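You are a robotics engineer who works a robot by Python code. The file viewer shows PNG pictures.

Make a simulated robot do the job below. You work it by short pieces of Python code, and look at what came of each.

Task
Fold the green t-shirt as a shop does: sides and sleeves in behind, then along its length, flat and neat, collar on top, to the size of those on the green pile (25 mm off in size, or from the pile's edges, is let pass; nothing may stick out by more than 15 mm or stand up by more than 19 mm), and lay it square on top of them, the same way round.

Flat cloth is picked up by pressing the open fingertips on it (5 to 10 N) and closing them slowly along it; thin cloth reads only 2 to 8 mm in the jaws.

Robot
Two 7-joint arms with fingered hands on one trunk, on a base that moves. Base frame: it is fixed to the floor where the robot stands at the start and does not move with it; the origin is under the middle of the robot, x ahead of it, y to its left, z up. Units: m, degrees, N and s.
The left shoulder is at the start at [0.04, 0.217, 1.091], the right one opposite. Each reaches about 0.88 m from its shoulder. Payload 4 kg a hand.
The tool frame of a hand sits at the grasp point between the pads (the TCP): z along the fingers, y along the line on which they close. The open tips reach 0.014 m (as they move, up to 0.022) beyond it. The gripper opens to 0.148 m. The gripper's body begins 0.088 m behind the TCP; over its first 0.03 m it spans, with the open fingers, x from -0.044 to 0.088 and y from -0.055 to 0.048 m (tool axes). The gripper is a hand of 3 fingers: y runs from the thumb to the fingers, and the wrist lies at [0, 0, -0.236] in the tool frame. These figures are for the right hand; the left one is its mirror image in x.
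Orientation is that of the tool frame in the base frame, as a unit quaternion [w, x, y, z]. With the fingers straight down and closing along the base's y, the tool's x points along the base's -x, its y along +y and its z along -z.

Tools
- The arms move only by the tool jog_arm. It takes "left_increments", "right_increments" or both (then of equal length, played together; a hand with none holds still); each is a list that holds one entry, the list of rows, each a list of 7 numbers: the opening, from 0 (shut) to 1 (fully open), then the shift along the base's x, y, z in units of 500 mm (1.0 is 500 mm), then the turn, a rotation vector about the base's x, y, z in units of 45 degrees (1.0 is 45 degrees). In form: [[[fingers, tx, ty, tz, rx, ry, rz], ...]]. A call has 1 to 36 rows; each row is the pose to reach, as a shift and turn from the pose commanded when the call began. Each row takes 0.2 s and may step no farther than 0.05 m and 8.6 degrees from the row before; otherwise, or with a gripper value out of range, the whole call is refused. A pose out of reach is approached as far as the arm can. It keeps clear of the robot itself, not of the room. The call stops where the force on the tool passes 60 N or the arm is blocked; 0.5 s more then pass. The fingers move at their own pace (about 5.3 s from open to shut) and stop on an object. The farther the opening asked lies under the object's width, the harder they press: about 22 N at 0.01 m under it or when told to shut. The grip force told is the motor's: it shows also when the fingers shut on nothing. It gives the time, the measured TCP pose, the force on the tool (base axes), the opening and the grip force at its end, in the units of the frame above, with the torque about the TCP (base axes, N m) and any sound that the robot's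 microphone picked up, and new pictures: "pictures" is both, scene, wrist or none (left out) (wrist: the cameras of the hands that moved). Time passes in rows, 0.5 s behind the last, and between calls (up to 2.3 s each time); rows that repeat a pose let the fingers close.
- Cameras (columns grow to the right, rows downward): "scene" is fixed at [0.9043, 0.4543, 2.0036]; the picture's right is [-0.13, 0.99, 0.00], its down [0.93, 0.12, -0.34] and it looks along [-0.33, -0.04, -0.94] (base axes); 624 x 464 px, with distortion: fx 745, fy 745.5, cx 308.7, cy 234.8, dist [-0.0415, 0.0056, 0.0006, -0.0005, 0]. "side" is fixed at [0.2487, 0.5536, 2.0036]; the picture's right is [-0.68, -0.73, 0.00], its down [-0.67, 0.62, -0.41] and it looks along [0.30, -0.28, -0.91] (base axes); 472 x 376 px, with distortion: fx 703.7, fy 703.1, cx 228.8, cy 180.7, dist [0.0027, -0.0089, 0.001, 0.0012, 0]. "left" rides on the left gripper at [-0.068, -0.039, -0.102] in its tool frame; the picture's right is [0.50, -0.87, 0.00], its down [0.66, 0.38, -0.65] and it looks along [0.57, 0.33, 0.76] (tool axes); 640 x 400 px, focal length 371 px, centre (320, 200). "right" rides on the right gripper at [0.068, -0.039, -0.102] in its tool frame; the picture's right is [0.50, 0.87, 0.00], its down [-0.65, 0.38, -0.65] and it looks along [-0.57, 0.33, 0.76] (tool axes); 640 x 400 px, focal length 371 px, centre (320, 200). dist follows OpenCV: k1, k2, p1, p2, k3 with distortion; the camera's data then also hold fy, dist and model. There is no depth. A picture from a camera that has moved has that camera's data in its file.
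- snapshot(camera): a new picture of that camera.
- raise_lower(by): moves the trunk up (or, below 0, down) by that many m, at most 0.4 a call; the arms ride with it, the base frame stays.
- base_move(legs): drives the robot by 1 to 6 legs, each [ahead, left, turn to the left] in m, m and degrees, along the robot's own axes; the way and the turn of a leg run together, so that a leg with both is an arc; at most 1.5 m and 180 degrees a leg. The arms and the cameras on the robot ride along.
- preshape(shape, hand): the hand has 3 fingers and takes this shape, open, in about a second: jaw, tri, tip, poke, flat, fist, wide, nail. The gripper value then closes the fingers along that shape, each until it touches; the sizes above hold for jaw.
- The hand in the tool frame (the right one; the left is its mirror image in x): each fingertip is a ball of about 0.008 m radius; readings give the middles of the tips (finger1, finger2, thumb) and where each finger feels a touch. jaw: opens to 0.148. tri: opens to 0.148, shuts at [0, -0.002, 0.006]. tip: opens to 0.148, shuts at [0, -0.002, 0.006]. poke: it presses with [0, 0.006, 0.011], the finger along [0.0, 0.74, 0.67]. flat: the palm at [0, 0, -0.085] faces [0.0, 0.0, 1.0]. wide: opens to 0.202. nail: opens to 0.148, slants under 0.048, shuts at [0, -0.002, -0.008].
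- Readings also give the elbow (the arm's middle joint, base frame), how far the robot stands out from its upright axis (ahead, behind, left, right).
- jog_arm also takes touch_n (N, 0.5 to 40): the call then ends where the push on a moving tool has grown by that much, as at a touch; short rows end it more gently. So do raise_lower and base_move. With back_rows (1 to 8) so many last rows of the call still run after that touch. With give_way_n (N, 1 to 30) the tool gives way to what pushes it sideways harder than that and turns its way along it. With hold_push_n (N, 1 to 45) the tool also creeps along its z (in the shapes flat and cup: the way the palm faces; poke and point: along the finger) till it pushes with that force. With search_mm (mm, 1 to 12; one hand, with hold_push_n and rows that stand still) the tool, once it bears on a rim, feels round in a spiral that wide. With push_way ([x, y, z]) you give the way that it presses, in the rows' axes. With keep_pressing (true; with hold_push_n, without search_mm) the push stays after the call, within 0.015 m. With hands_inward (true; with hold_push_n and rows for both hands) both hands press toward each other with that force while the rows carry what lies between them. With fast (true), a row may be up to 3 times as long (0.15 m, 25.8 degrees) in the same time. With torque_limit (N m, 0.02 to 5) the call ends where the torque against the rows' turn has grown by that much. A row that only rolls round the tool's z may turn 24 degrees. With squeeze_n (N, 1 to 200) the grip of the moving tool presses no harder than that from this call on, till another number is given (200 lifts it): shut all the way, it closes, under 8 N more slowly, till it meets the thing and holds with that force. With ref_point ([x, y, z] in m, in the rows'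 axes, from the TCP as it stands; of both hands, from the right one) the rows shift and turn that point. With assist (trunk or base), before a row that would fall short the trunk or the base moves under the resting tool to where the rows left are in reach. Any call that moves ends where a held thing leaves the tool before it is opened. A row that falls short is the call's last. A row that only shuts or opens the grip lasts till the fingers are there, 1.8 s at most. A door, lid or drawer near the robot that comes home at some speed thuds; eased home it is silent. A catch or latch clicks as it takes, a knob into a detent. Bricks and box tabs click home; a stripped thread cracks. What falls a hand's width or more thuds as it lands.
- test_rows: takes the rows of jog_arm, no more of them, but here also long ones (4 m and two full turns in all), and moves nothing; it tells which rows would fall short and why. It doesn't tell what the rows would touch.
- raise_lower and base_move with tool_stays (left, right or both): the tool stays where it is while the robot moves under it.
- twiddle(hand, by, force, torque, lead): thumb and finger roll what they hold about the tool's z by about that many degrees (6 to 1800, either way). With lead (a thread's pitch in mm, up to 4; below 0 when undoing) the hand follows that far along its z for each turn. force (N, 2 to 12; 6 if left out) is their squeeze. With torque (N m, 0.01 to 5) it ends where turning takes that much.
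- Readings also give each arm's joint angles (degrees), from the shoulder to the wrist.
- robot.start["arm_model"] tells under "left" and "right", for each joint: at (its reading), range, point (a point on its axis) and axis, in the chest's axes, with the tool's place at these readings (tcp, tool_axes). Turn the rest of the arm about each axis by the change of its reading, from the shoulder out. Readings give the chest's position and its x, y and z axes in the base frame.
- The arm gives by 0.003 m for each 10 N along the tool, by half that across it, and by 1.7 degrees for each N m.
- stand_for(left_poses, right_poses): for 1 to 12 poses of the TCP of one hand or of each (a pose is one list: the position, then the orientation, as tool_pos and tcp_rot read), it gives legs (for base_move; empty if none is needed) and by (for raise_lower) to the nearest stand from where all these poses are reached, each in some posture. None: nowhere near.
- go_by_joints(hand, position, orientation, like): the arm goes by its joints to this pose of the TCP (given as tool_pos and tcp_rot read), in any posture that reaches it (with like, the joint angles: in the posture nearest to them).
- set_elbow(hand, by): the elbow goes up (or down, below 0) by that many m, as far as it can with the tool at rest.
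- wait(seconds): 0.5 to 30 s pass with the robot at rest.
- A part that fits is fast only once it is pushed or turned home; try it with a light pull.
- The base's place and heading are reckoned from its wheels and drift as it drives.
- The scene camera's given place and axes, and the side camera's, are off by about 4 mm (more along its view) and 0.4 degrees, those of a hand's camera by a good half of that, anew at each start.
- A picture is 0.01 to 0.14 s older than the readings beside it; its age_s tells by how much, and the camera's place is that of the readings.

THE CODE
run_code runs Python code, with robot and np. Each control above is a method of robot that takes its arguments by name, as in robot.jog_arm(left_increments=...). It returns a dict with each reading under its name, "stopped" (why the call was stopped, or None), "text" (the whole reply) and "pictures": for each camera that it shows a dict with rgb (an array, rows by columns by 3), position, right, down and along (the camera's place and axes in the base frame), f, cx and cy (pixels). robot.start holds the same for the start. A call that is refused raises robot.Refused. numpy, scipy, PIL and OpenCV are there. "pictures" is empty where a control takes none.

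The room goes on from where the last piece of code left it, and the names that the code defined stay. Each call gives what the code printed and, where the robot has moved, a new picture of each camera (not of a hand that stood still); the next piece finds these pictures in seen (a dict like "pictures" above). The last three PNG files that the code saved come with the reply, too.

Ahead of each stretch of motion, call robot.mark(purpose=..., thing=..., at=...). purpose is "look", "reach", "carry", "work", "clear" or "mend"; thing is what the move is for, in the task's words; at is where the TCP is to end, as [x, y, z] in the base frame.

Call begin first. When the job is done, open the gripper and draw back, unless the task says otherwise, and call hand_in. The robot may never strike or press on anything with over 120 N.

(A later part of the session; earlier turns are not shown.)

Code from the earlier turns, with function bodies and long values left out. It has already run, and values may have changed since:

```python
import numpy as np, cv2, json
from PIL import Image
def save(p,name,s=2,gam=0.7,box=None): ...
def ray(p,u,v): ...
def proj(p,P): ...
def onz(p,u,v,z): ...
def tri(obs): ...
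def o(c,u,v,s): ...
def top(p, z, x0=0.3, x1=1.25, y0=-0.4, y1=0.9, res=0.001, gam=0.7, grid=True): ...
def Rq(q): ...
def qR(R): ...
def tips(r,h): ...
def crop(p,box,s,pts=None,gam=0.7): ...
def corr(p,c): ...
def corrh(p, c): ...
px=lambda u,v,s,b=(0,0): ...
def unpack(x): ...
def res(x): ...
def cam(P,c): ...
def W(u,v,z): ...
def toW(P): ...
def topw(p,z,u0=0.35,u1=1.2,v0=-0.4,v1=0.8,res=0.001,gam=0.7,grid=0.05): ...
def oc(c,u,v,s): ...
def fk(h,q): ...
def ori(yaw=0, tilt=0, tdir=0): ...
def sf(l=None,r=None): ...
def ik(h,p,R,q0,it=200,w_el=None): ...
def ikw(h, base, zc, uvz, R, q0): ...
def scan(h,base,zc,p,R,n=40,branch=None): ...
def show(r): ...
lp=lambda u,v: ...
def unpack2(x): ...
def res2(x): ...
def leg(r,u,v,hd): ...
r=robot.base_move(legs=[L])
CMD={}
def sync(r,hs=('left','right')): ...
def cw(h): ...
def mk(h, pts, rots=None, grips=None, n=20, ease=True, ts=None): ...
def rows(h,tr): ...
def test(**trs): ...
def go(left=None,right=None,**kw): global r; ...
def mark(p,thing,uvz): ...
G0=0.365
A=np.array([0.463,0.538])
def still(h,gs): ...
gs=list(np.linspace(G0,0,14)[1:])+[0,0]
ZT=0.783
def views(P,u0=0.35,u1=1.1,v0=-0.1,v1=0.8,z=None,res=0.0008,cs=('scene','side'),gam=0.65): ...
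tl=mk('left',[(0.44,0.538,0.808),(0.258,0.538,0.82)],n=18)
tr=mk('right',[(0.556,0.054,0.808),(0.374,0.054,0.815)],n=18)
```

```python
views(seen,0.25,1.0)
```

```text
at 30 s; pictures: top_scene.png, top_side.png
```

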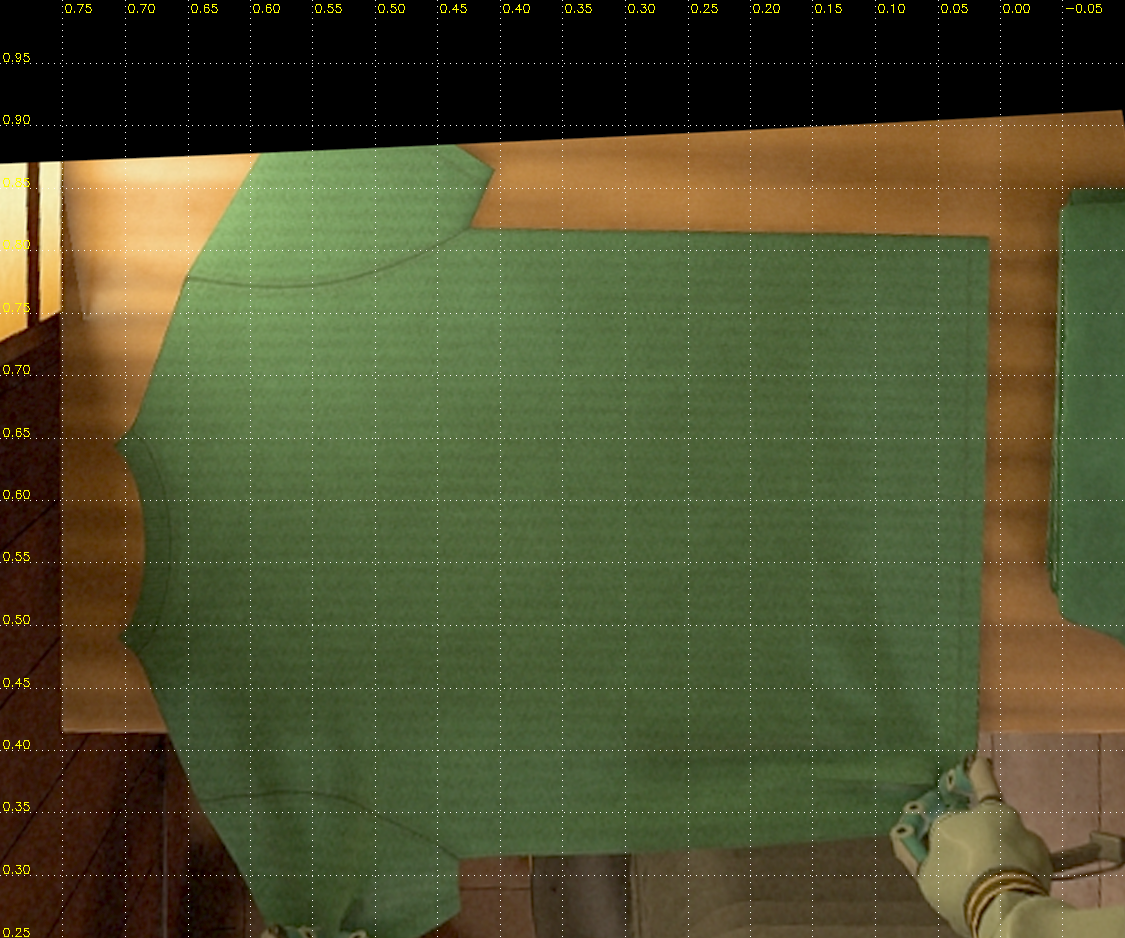

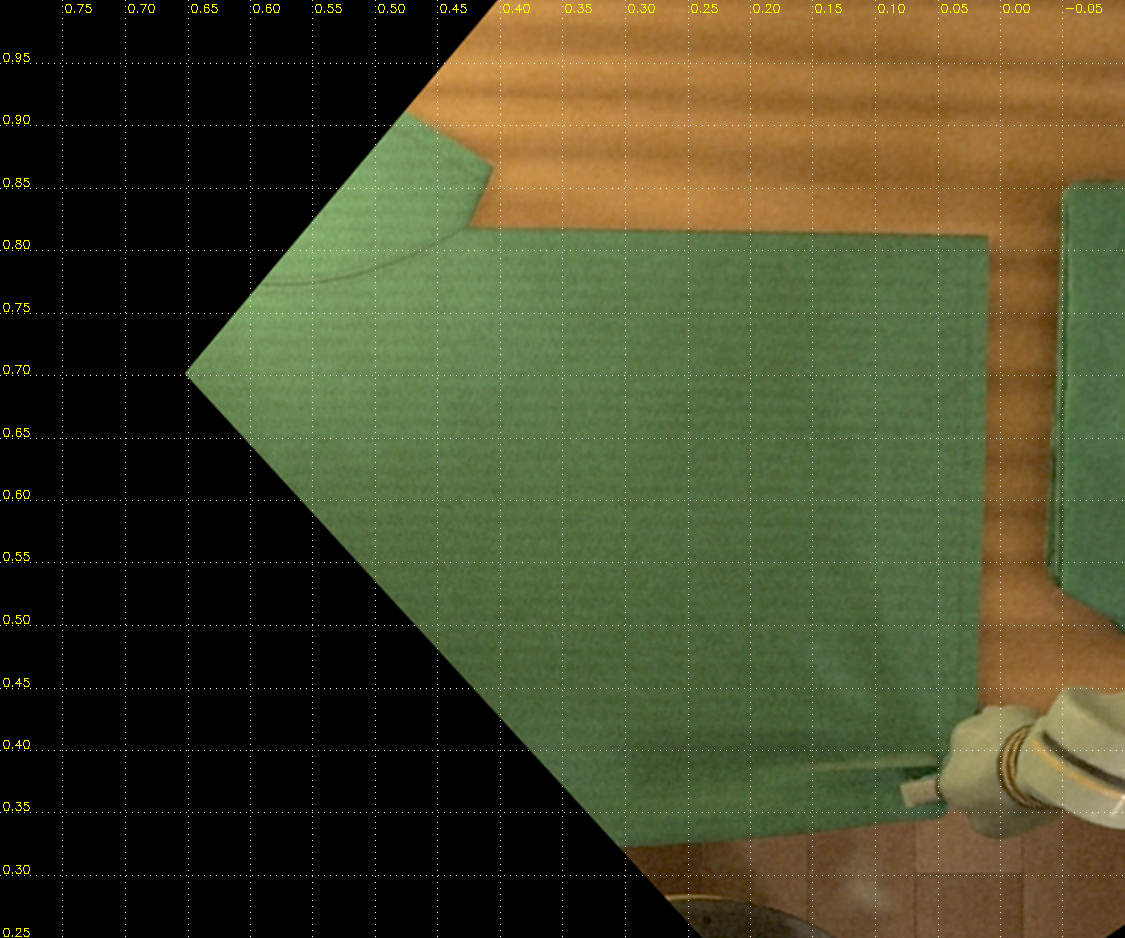

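```python
sync(r)
def arc(h,c,R,v,zend,k=0.88,sgn=1,a0=None,a1=None):
    pts=[]
    for a in np.radians([30,55,80,105,130,155]):
        pts.append((c-sgn*R*np.cos(a),v,max(ZT+0.012+k*R*np.sin(a),zend+0.004)))
    pts.append((c+sgn*R,v,zend));return pts
ts=np.array([10,30,55,80,105,130,155,175.]);ts=(ts-ts[0])/(ts[-1]-ts[0])
pl=arc('left',0.4255,0.165,0.538,0.815);pr=arc('right',0.4205,0.047,0.055,0.812,k=1.0)
print(np.array(pl),np.array(pr))
tl=mk('left',pl,n=26,ts=ts);tr=mk('right',pr,n=26,ts=ts)
test(left=tl,right=tr)
mark('work','fold the near side and sleeve of the green t-shirt in',pl[-1])
go(tl,tr)
```

```text
[[0.2826 0.538  0.8676]
 [0.3309 0.538  0.9139]
 [0.3968 0.538  0.938 ]
 [0.4682 0.538  0.9353]
 [0.5316 0.538  0.9062]
 [0.575  0.538  0.8564]
 [0.5905 0.538  0.815 ]] [[0.3798 0.055  0.8185]
 [0.3935 0.055  0.8335]
 [0.4123 0.055  0.8413]
 [0.4327 0.055  0.8404]
 [0.4507 0.055  0.831 ]
 [0.4631 0.055  0.816 ]
 [0.4675 0.055  0.812 ]]
every row is in reach
left fingertips at the last pose, as now bent (base frame): [[0.533, 0.587, 0.813], [0.547, 0.576, 0.812], [0.549, 0.594, 0.812]]
right fingertips at the last pose, as now bent (base frame): [[0.456, 0.089, 0.809], [0.457, 0.104, 0.81], [0.472, 0.093, 0.809]]
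t 35.3 stopped None base [-0.0068, 0.1085, 5.0] chest z 1.0882
  left W [0.5903 0.5385 0.8147] F [-0.3, -0.4, 0.9] w 0.0168 grip 21.7 q [  77.   47.  -71.   62. -141.  116.   23.] elbow [0.31 0.57 1.04]
     tips [[-0.0079, 0.0053, 0.0019], [0.0075, 0.0049, 0.003], [0.0005, -0.01, 0.0027]] {}
  right W [0.4669 0.0552 0.8118] F [0.2, 0.5, 0.7] w 0.016 grip 22.3 q [  92.   21.  -99.  103. -121.   98.   67.] elbow [ 0.39 -0.21  1.09]
     tips [[0.0066, 0.0042, 0.0031], [-0.0081, 0.0048, 0.0021], [0.0001, -0.0107, 0.0034]] {}
at 35 s; pictures: scene, right, left, side
```

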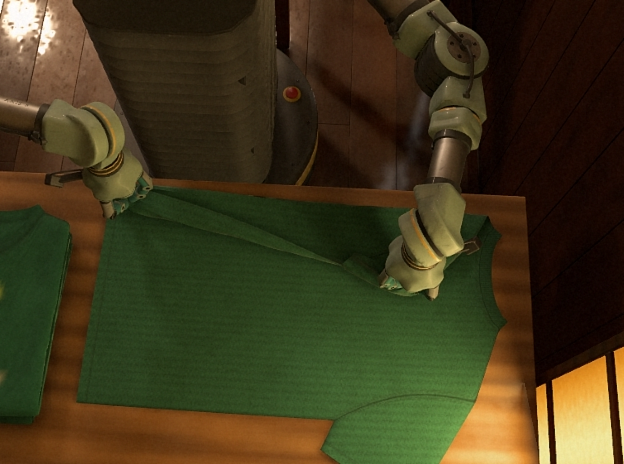

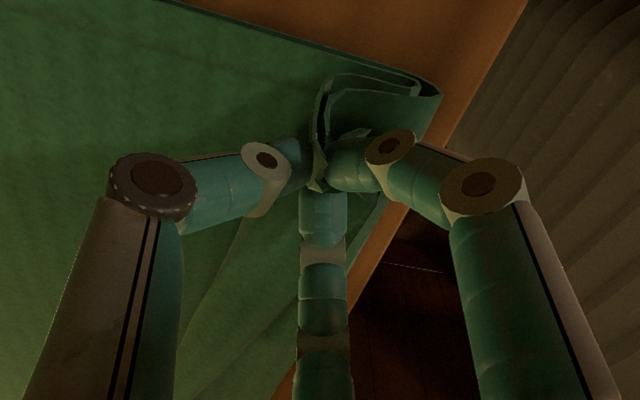

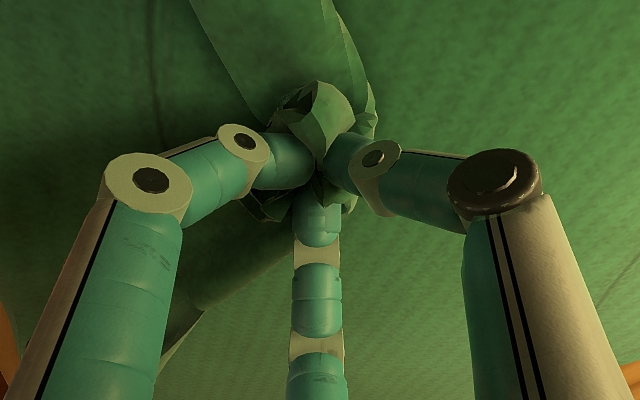

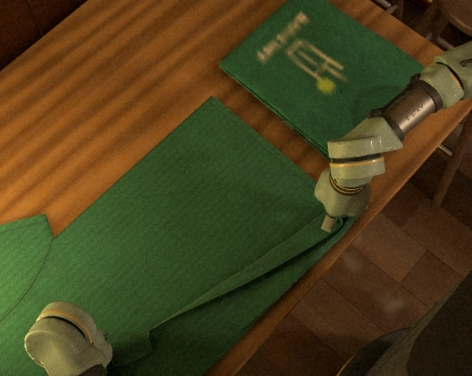

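```python
views(seen,0.35,0.9)
```

```text
at 35 s; pictures: top_scene.png, top_side.png
```

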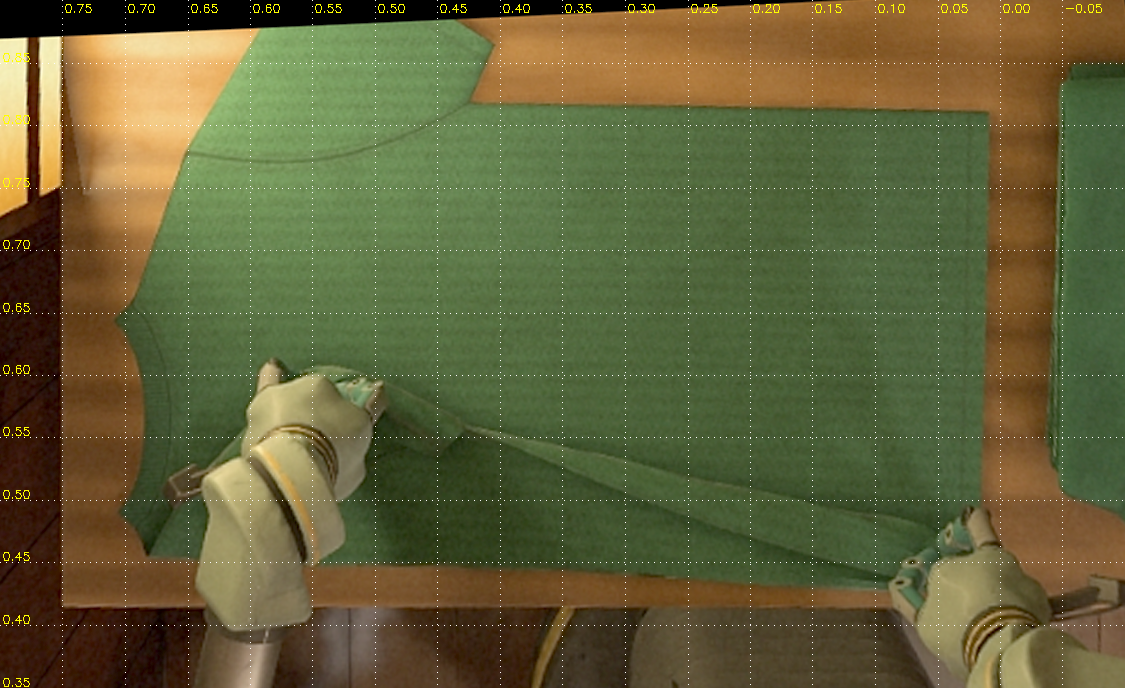

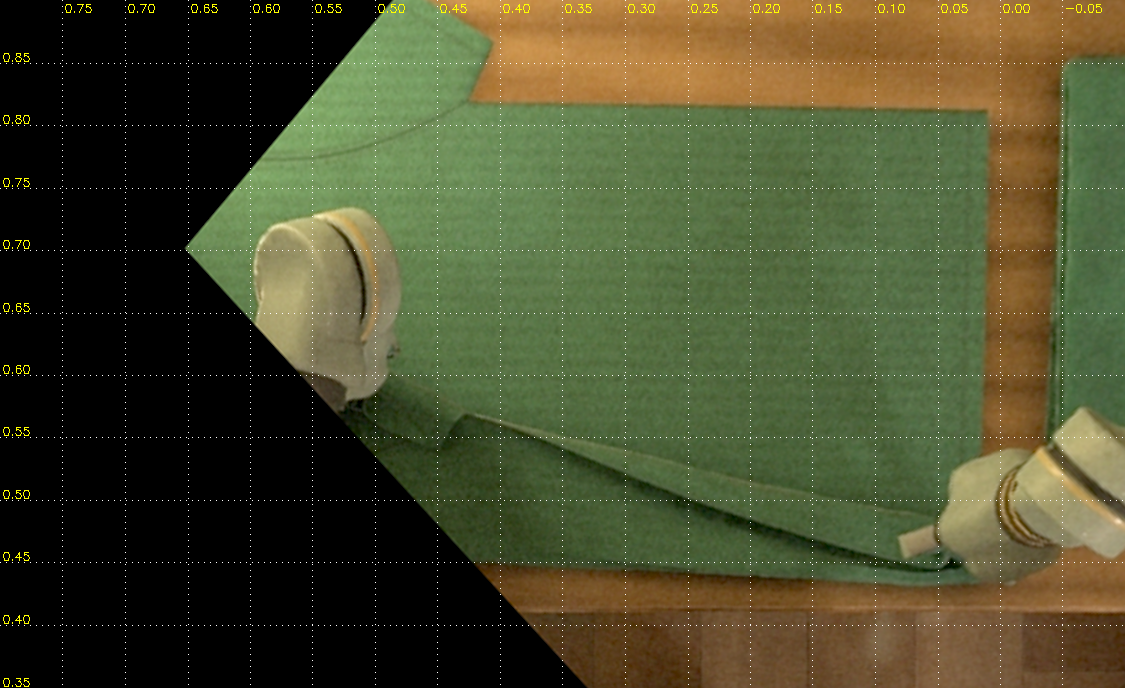

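```python
show(r);print({h:cw(h) for h in CMD})
Image.fromarray(crop(seen['scene'],(70,160,540,340),3,gam=0.6)).save('a.png')
Image.fromarray(np.hstack([crop(seen['right'],(120,0,520,400),2,gam=0.55),crop(seen['left'],(120,0,520,400),2,gam=0.6)])).save('b.png')
```

```text
t 35.3 stopped None base [-0.0068, 0.1085, 5.0] chest z 1.0882
  left W [0.5903 0.5385 0.8147] F [-0.3, -0.4, 0.9] w 0.0168 grip 21.7 q [  77.   47.  -71.   62. -141.  116.   23.] elbow [0.31 0.57 1.04]
     tips [[-0.0079, 0.0053, 0.0019], [0.0075, 0.0049, 0.003], [0.0005, -0.01, 0.0027]] {}
  right W [0.4669 0.0552 0.8118] F [0.2, 0.5, 0.7] w 0.016 grip 22.3 q [  92.   21.  -99.  103. -121.   98.   67.] elbow [ 0.39 -0.21  1.09]
     tips [[0.0066, 0.0042, 0.0031], [-0.0081, 0.0048, 0.0021], [0.0001, -0.0107, 0.0034]] {}
{'left': array([0.5905, 0.538 , 0.815 ]), 'right': array([0.4675, 0.055 , 0.812 ])}
at 35 s; pictures: a.png, b.png
```

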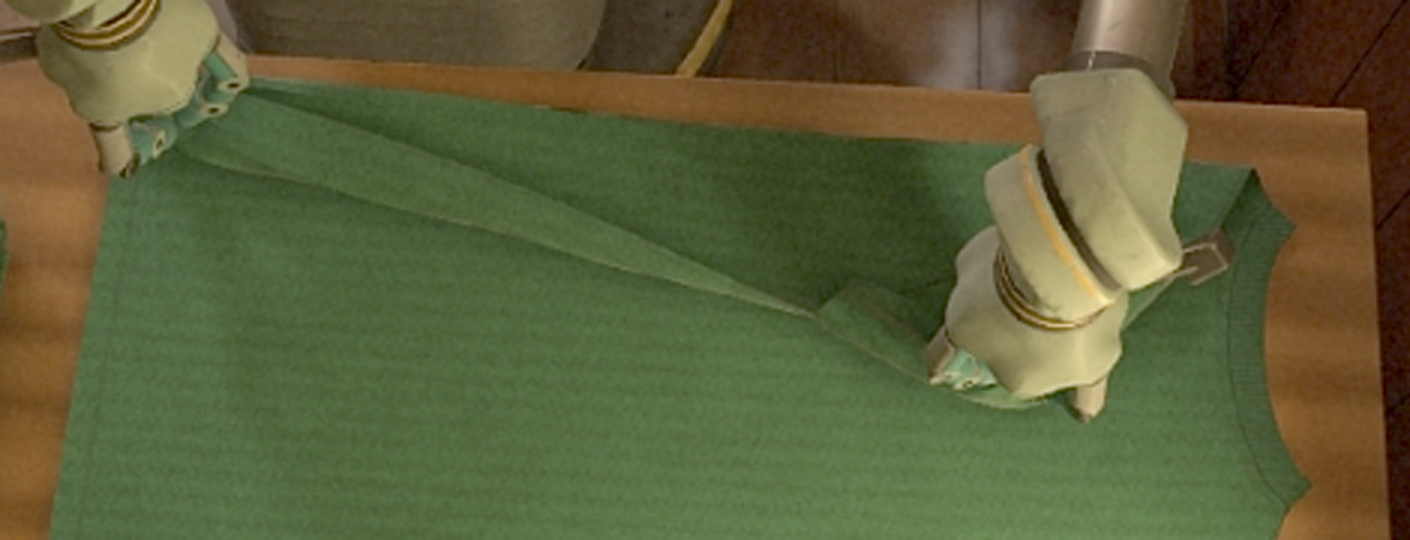

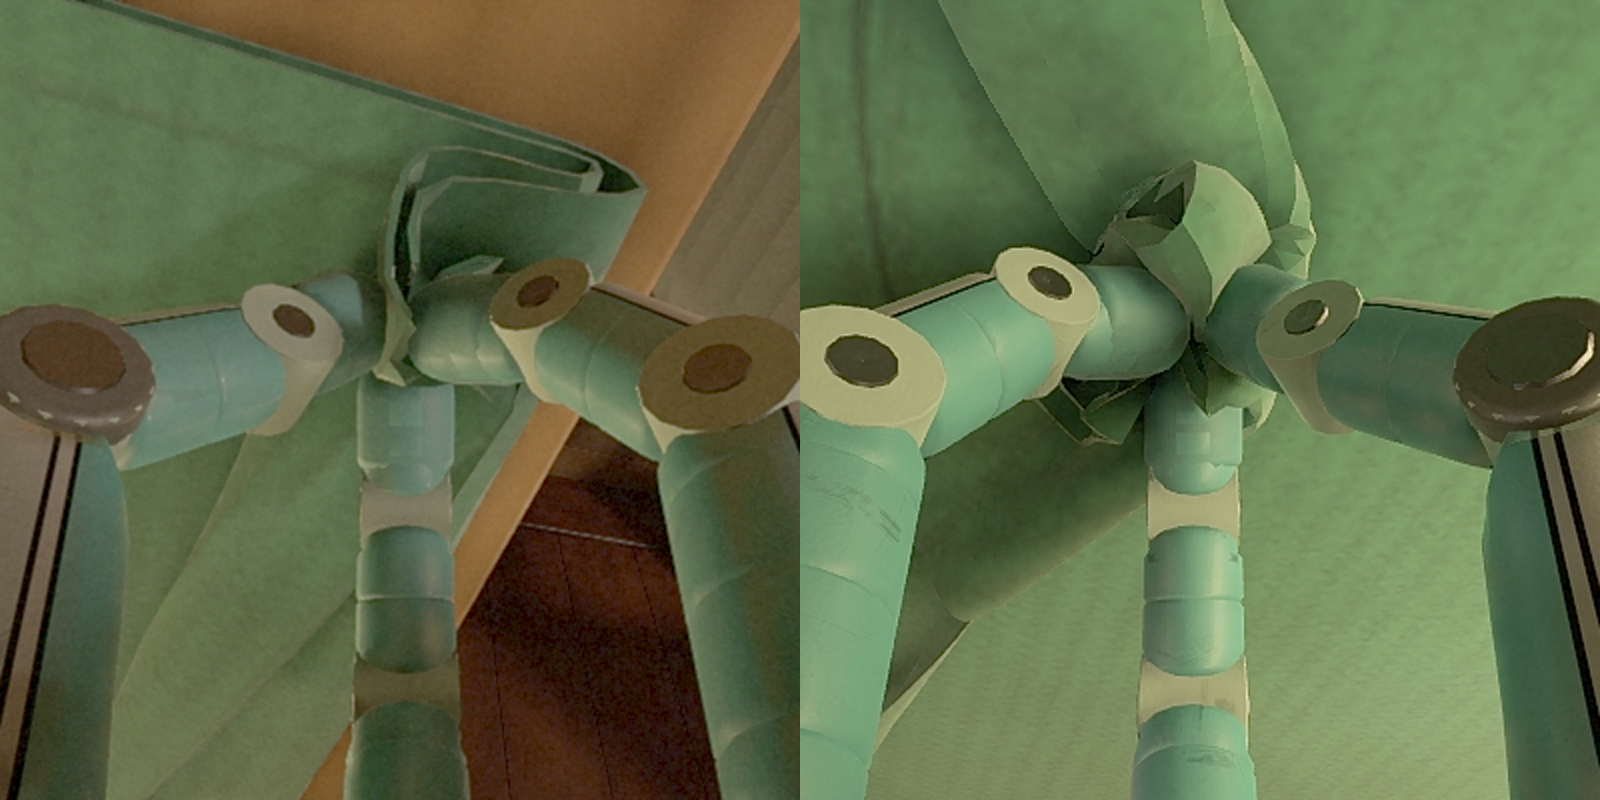

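```python
p=seen['right'];Rt=Rq(r['right_tcp_rot']);pt=np.array(r['right_tool_pos'])
KN=[]
for uv in[(266,160),(150,178)]:
    o_,d_=ray(p,*uv);o_=Rt.inv().apply(o_-pt);d_=Rt.inv().apply(d_);X=o_+d_*(0.009-o_[0])/d_[0];KN.append(X);print(X)
for t in(20,30,40,50):
    a=np.radians(t);print(t,[round(-X[2]*np.cos(a)-abs(X[1])*np.sin(a)-0.011,4) for X in KN])
def oL(t): return ori(138,t,180)
def oR(t): return ori(75,t,180)
pl=[(0.565,0.538,0.87),(0.51,0.538,0.92),(0.445,0.538,0.945),(0.395,0.538,0.945),(0.44,0.538,0.938),(0.49,0.538,0.91),(0.525,0.538,0.865),(0.545,0.538,0.825)]
pr=[(0.46,0.055,0.822),(0.448,0.055,0.832),(0.432,0.055,0.84),(0.422,0.055,0.842),(0.433,0.055,0.842),(0.447,0.055,0.837),(0.458,0.055,0.83),(0.464,0.055,0.824)]
ts=np.array([0,1,2,3,4,5.1,6.2,7.3,8.4])/8.4
tl=mk('left',pl,[oL(t) for t in(0,3,6,9,12,15,18,20)],n=32,ts=ts);tr=mk('right',pr,[oR(t) for t in(4,9,14,19,25,30,35,40)],n=32,ts=ts)
test(left=tl,right=tr)
```

```text
[ 0.009  -0.0223 -0.0167]
[ 0.009  -0.0459 -0.0403]
20 [np.float64(-0.0029), np.float64(0.0112)]
30 [np.float64(-0.0077), np.float64(0.001)]
40 [np.float64(-0.0125), np.float64(-0.0096)]
50 [np.float64(-0.0173), np.float64(-0.0202)]
every row is in reach
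left fingertips at the last pose, as now bent (base frame): [[0.488, 0.583, 0.826], [0.5, 0.573, 0.821], [0.502, 0.59, 0.82]]
right fingertips at the last pose, as now bent (base frame): [[0.452, 0.088, 0.825], [0.453, 0.103, 0.824], [0.464, 0.092, 0.815]]
at 35 s; pictures: scene, side
```

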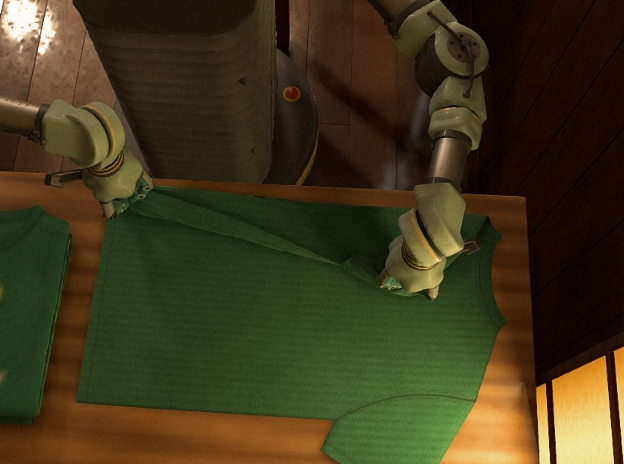

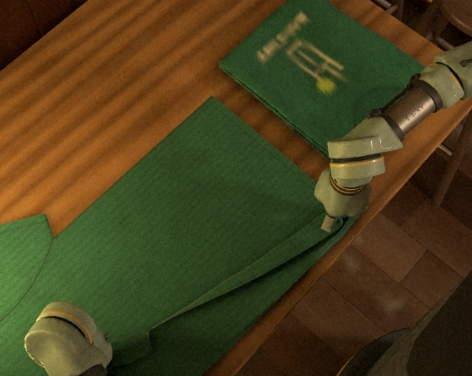

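```python
mark('mend','near crease of the green t-shirt, which lay too far in',pl[-1])
go(tl,tr)
def snap(*cs): return {c:robot.snapshot(camera=c)['pictures'][c] for c in cs}
PP=snap('scene','side');views(PP,0.35,0.9)
```

```text
t 42.9 stopped None base [-0.0068, 0.1085, 5.0] chest z 1.0891
  left W [0.5457 0.5381 0.825 ] F [0.1, -1.0, -0.6] w 0.0168 grip 21.8 q [  88.   40.  -96.   46. -131.  130.    7.] elbow [0.34 0.54 1.08]
     tips [[-0.0075, 0.0046, 0.0032], [0.0075, 0.0049, 0.003], [0.0005, -0.01, 0.0027]] {}
  right W [0.4641 0.0556 0.8236] F [3.8, -0.9, 1.0] w 0.0156 grip 21.6 q [  90.    8. -109.   57.  -95.  126.   17.] elbow [ 0.41 -0.13  1.08]
     tips [[0.0066, 0.0042, 0.0031], [-0.0081, 0.0048, 0.0021], [0.0001, -0.0107, 0.0034]] {}
at 43 s; pictures: scene, right, left, side, top_scene.png, top_side.png
```

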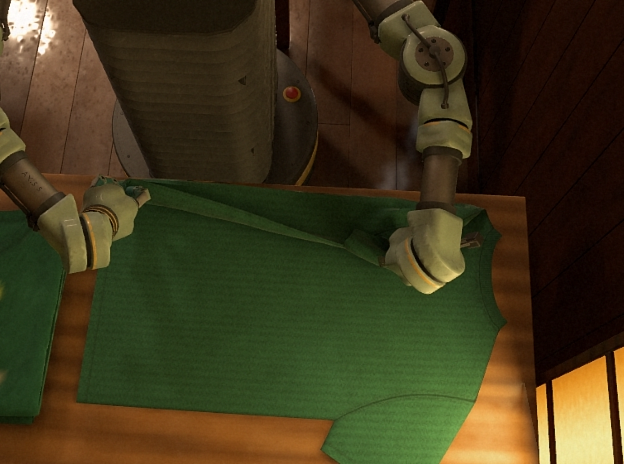

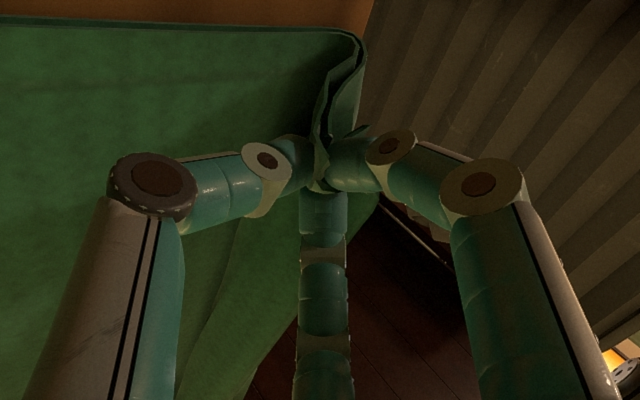

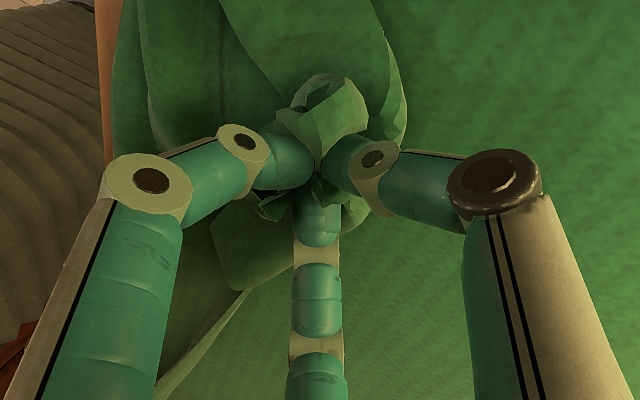

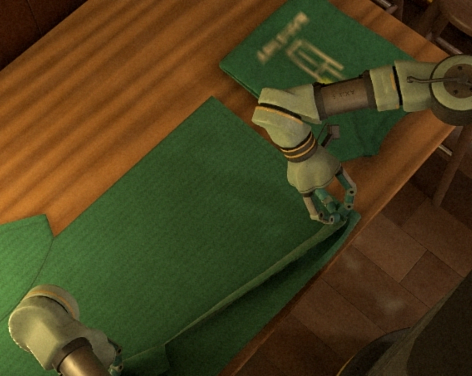

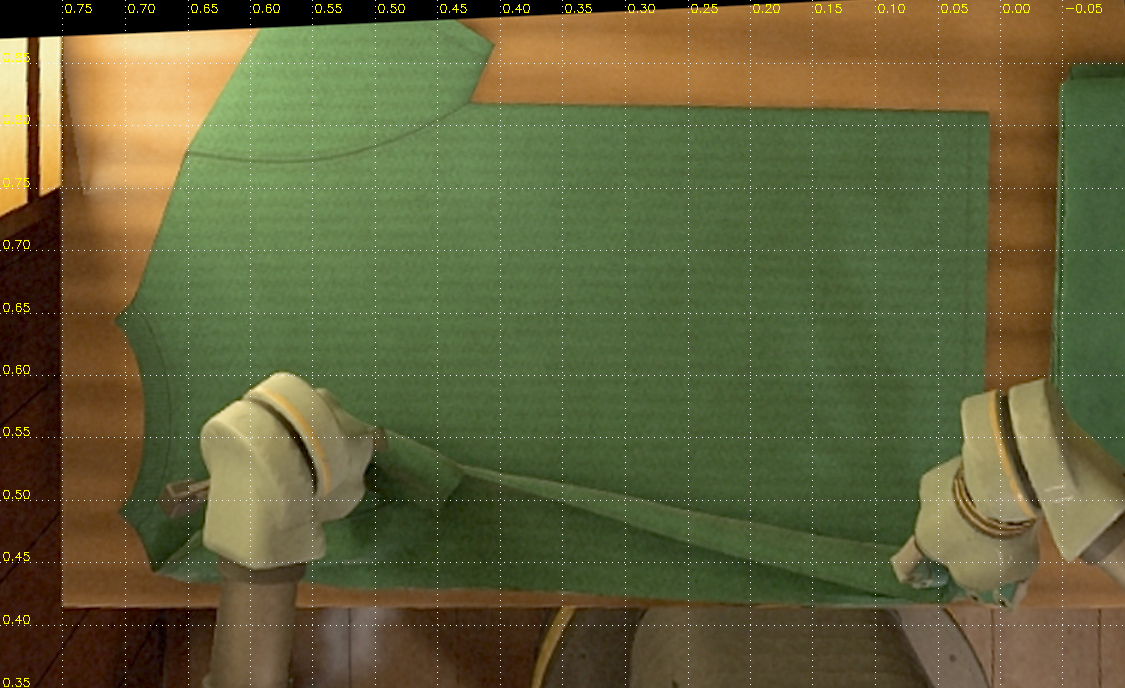

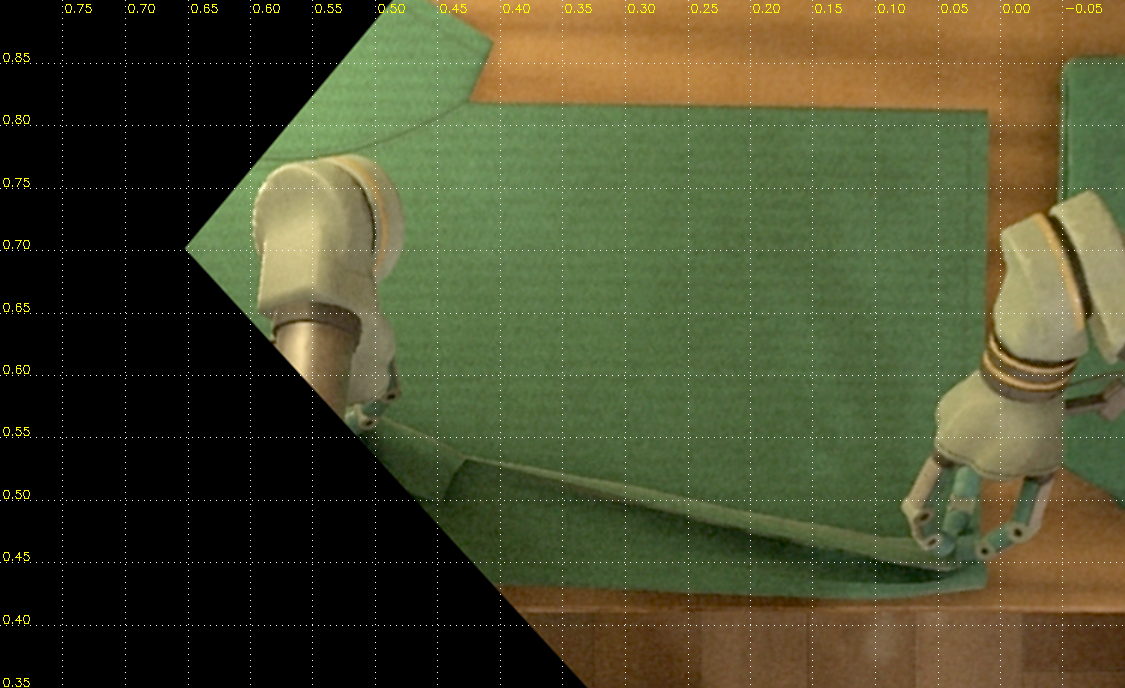

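```python
ts=np.array([0,3,7,12,17])/17
tl=mk('left',[(0.547,0.538,0.822),(0.558,0.538,0.819),(0.615,0.538,0.822),(0.60,0.52,0.93)],[oL(20),oL(18),oL(4),oL(0)],[0.0,0.22,0.25,0.25],n=17,ts=ts,ease=False)
tr=mk('right',[(0.478,0.055,0.822),(0.492,0.055,0.823),(0.55,0.055,0.823),(0.57,0.06,0.93)],[oR(40),oR(36),oR(18),oR(0)],[0.0,0.22,0.25,0.25],n=17,ts=ts,ease=False)
test(left=tl,right=tr)
mark('clear','near side of the green t-shirt',(0.60,0.52,0.93))
go(tl,tr)
PP=snap('scene','side');views(PP,0.35,0.9)
```

```text
every row is in reach
left fingertips at the last pose, as now bent (base frame): [[0.544, 0.57, 0.927], [0.557, 0.56, 0.927], [0.56, 0.577, 0.927]]
right fingertips at the last pose, as now bent (base frame): [[0.557, 0.102, 0.927], [0.559, 0.117, 0.928], [0.573, 0.107, 0.927]]
t 47.8 stopped None base [-0.0068, 0.1085, 5.0] chest z 1.0891
  left W [0.5998 0.5196 0.9302] F [-0.1, -0.1, 0.3] w 0.0367 grip 0.0 q [  98.   45.  -88.   60. -131.  122.   21.] elbow [0.32 0.56 1.13]
     tips [[-0.0237, 0.0133, 0.006], [0.0223, 0.0126, 0.0055], [0.0003, -0.0266, 0.0057]] {}
  right W [0.5692 0.0607 0.9299] F [0.2, -0.3, 0.4] w 0.0363 grip 0.0 q [ 105.   13. -101.   74. -107.  105.   40.] elbow [ 0.39 -0.16  1.18]
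     tips [[0.0234, 0.0121, 0.006], [-0.0232, 0.0132, 0.0061], [0.0003, -0.0261, 0.0062]] {}
at 48 s; pictures: scene, right, left, side, top_scene.png, top_side.png
```

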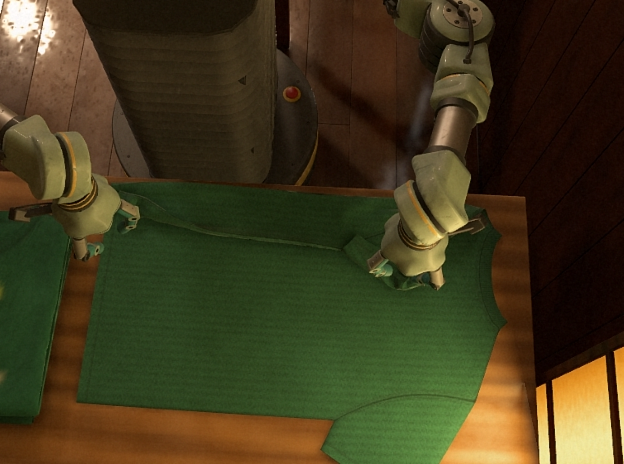

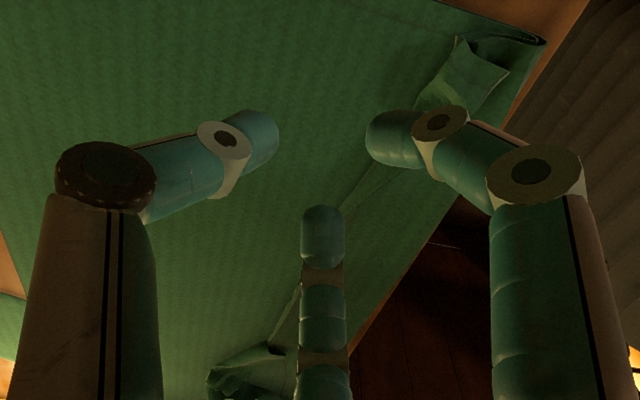

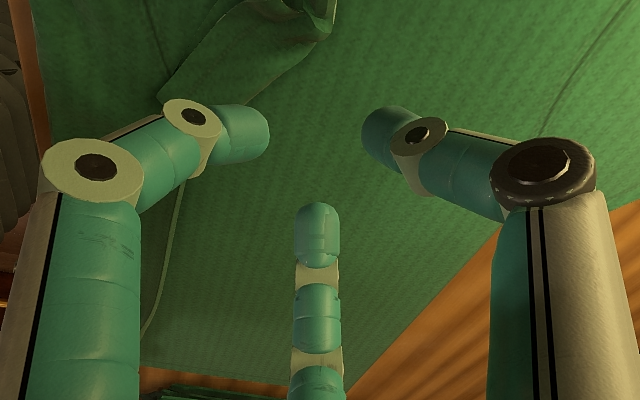

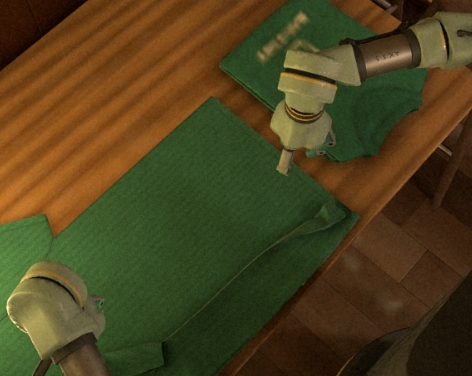

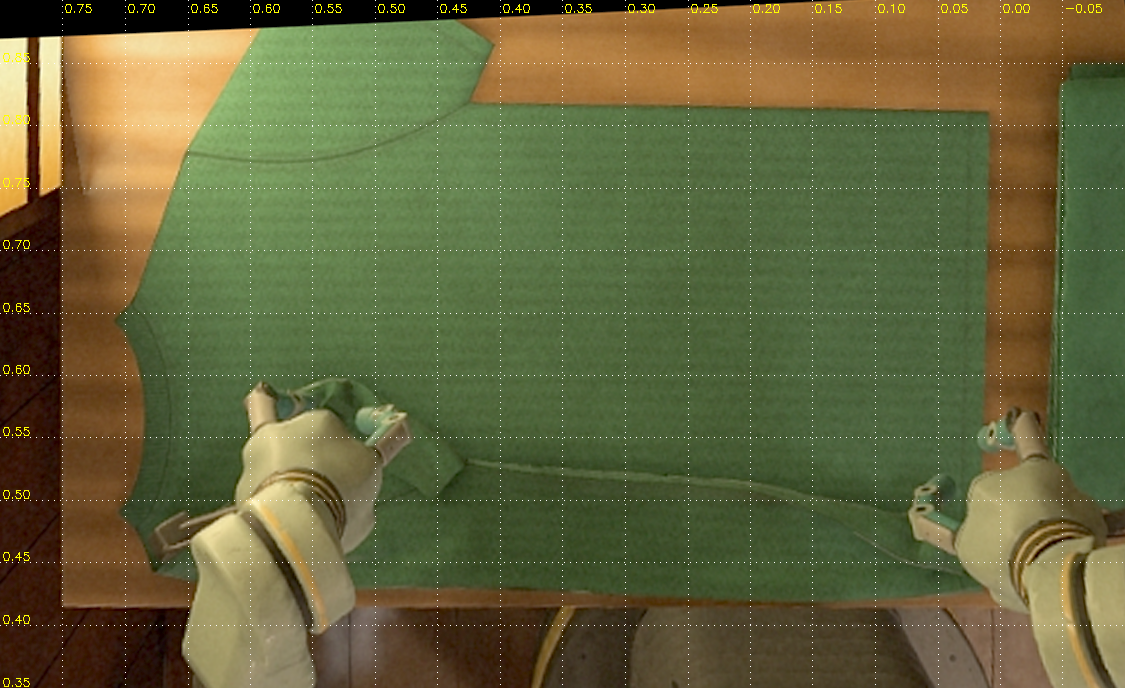

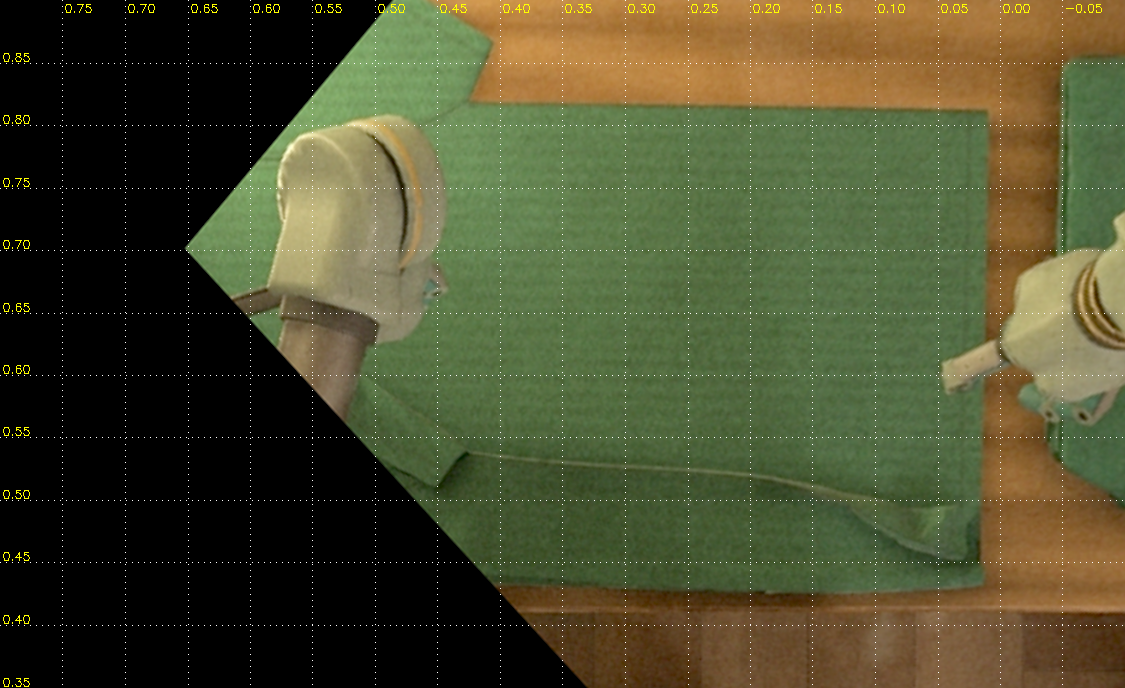

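```python
P4=dict(seen)
Image.fromarray(np.hstack([crop(seen['right'],(380,0,600,160),4,gam=0.5),crop(seen['right'],(170,240,390,400),4,gam=0.5)])).save('a.png')
Image.fromarray(crop(seen['left'],(100,0,420,160),4,gam=0.6)).save('b.png')
Image.fromarray(np.hstack([crop(seen['scene'],(330,190,510,310),5,gam=0.55),crop(seen['side'],(250,160,380,280),5,gam=0.55)])).save('c.png')
```

```text
at 48 s; pictures: a.png, b.png, c.png
```

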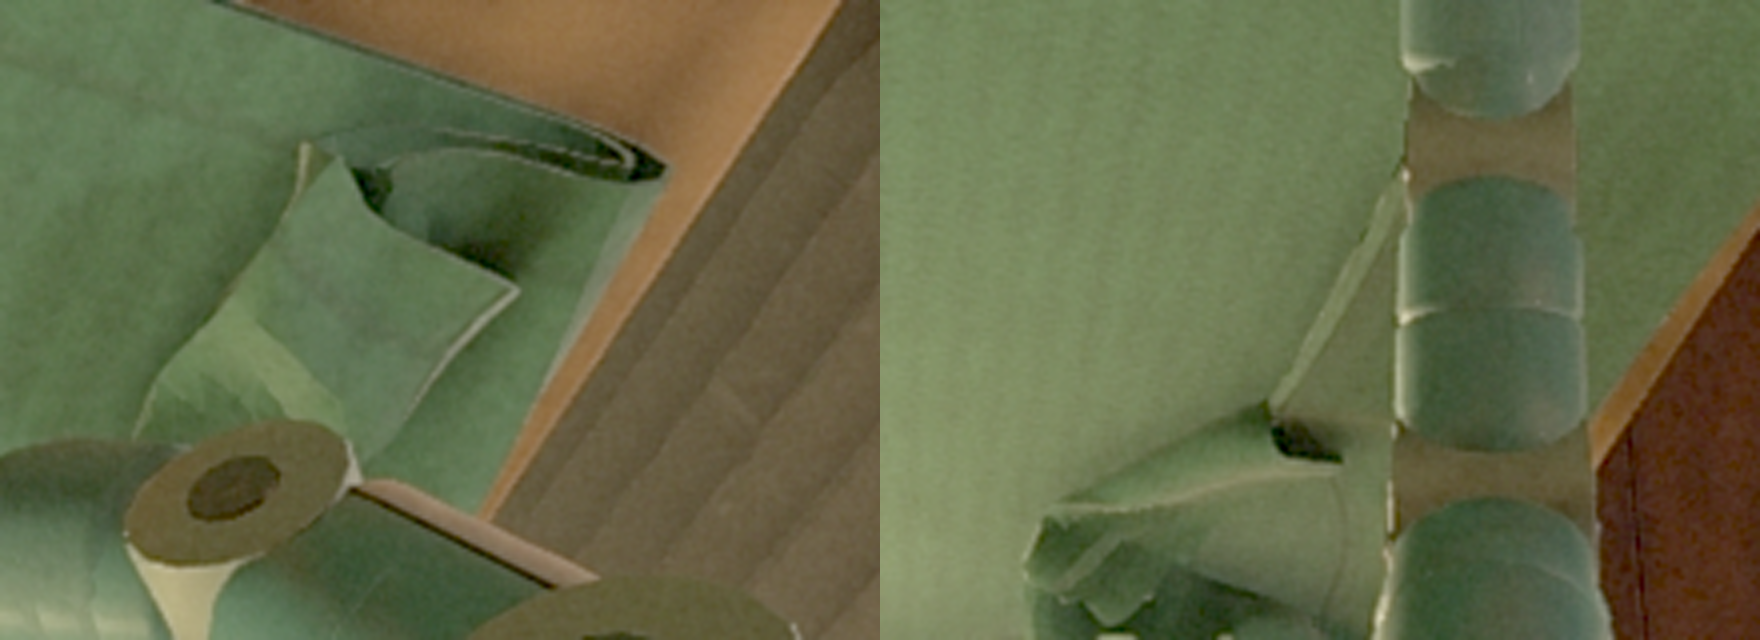

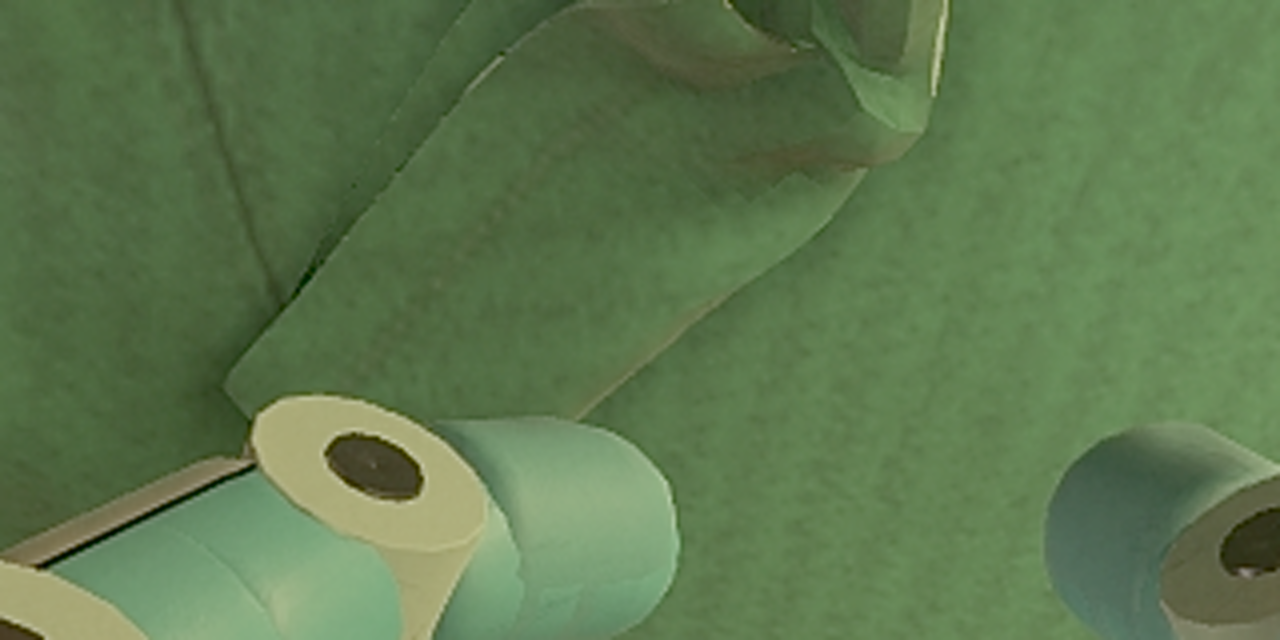

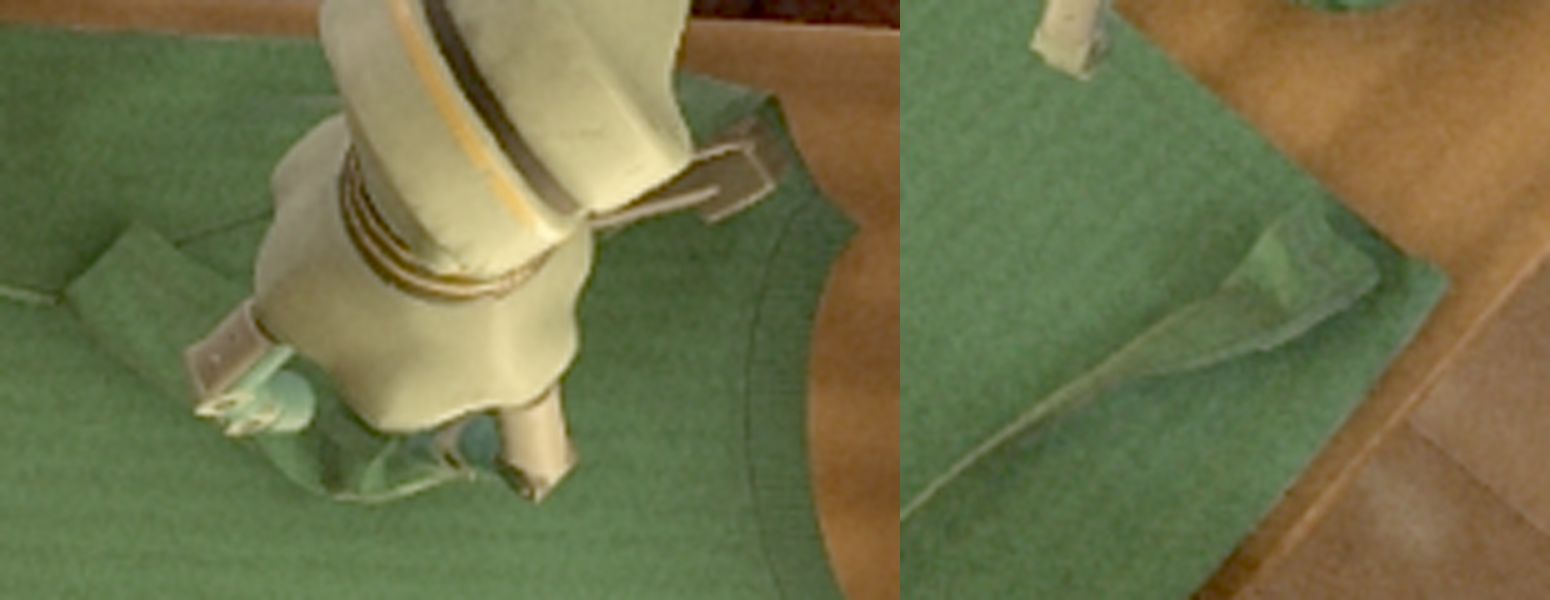

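```python
def T3(P,**kw):
    X,e=tri([(cam(P,c),*uv) for c,uv in kw.items()]);return toW(X).round(4),e
print('hem tip',T3(P4,right=(509,72),side=(345.3,214.5)))
print('hem fold end',T3(P4,right=(463.5,39),side=(331,201)))
print('slv corner',T3(P4,left=(156,96),scene=(356.3,234),right=(285.2,355)))
print('armpit',T3(P4,scene=(342,249.3),side=(163,342),right=(267,341)))
print('slv bulge',T3(P4,scene=(396,289),left=(330,32),right=(207,384)))
print('crease end',T3(P4,right=(546.5,42.5),side=(359,215.5)))
print('base hem pt',toW(onz(cam(P4,'right'),435,0,ZT)))
def views2(P,c,box,z,res=0.0004): return topw(cam(P,c),z,*box,res,0.55,0.02)
Image.fromarray(np.hstack([views2(P4,'scene',(0.42,0.68,0.40,0.70),0.795),views2(P4,'left',(0.42,0.68,0.40,0.70),0.795)])).save('a.png')
Image.fromarray(np.hstack([views2(P4,'side',(0.40,0.60,-0.02,0.2),0.795),views2(P4,'right',(0.40,0.60,-0.02,0.2),0.795)])).save('b.png')
```

```text
hem tip (array([0.4514, 0.0397, 0.8052]), [0.001, 0.001])
hem fold end (array([0.4873, 0.032 , 0.7977]), [0.0009, 0.0009])
slv corner (array([0.5082, 0.4532, 0.7989]), [0.0025, 0.002, 0.003])
armpit (array([0.537 , 0.4277, 0.7967]), [0.0014, 0.0019, 0.0032])
slv bulge (array([0.6038, 0.5265, 0.813 ]), [0.0079, 0.0069, 0.0034])
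crease end (array([0.4329, 0.0197, 0.7941]), [0.001, 0.001])
base hem pt [0.5086 0.0184 0.783 ]
at 48 s; pictures: a.png, b.png
```

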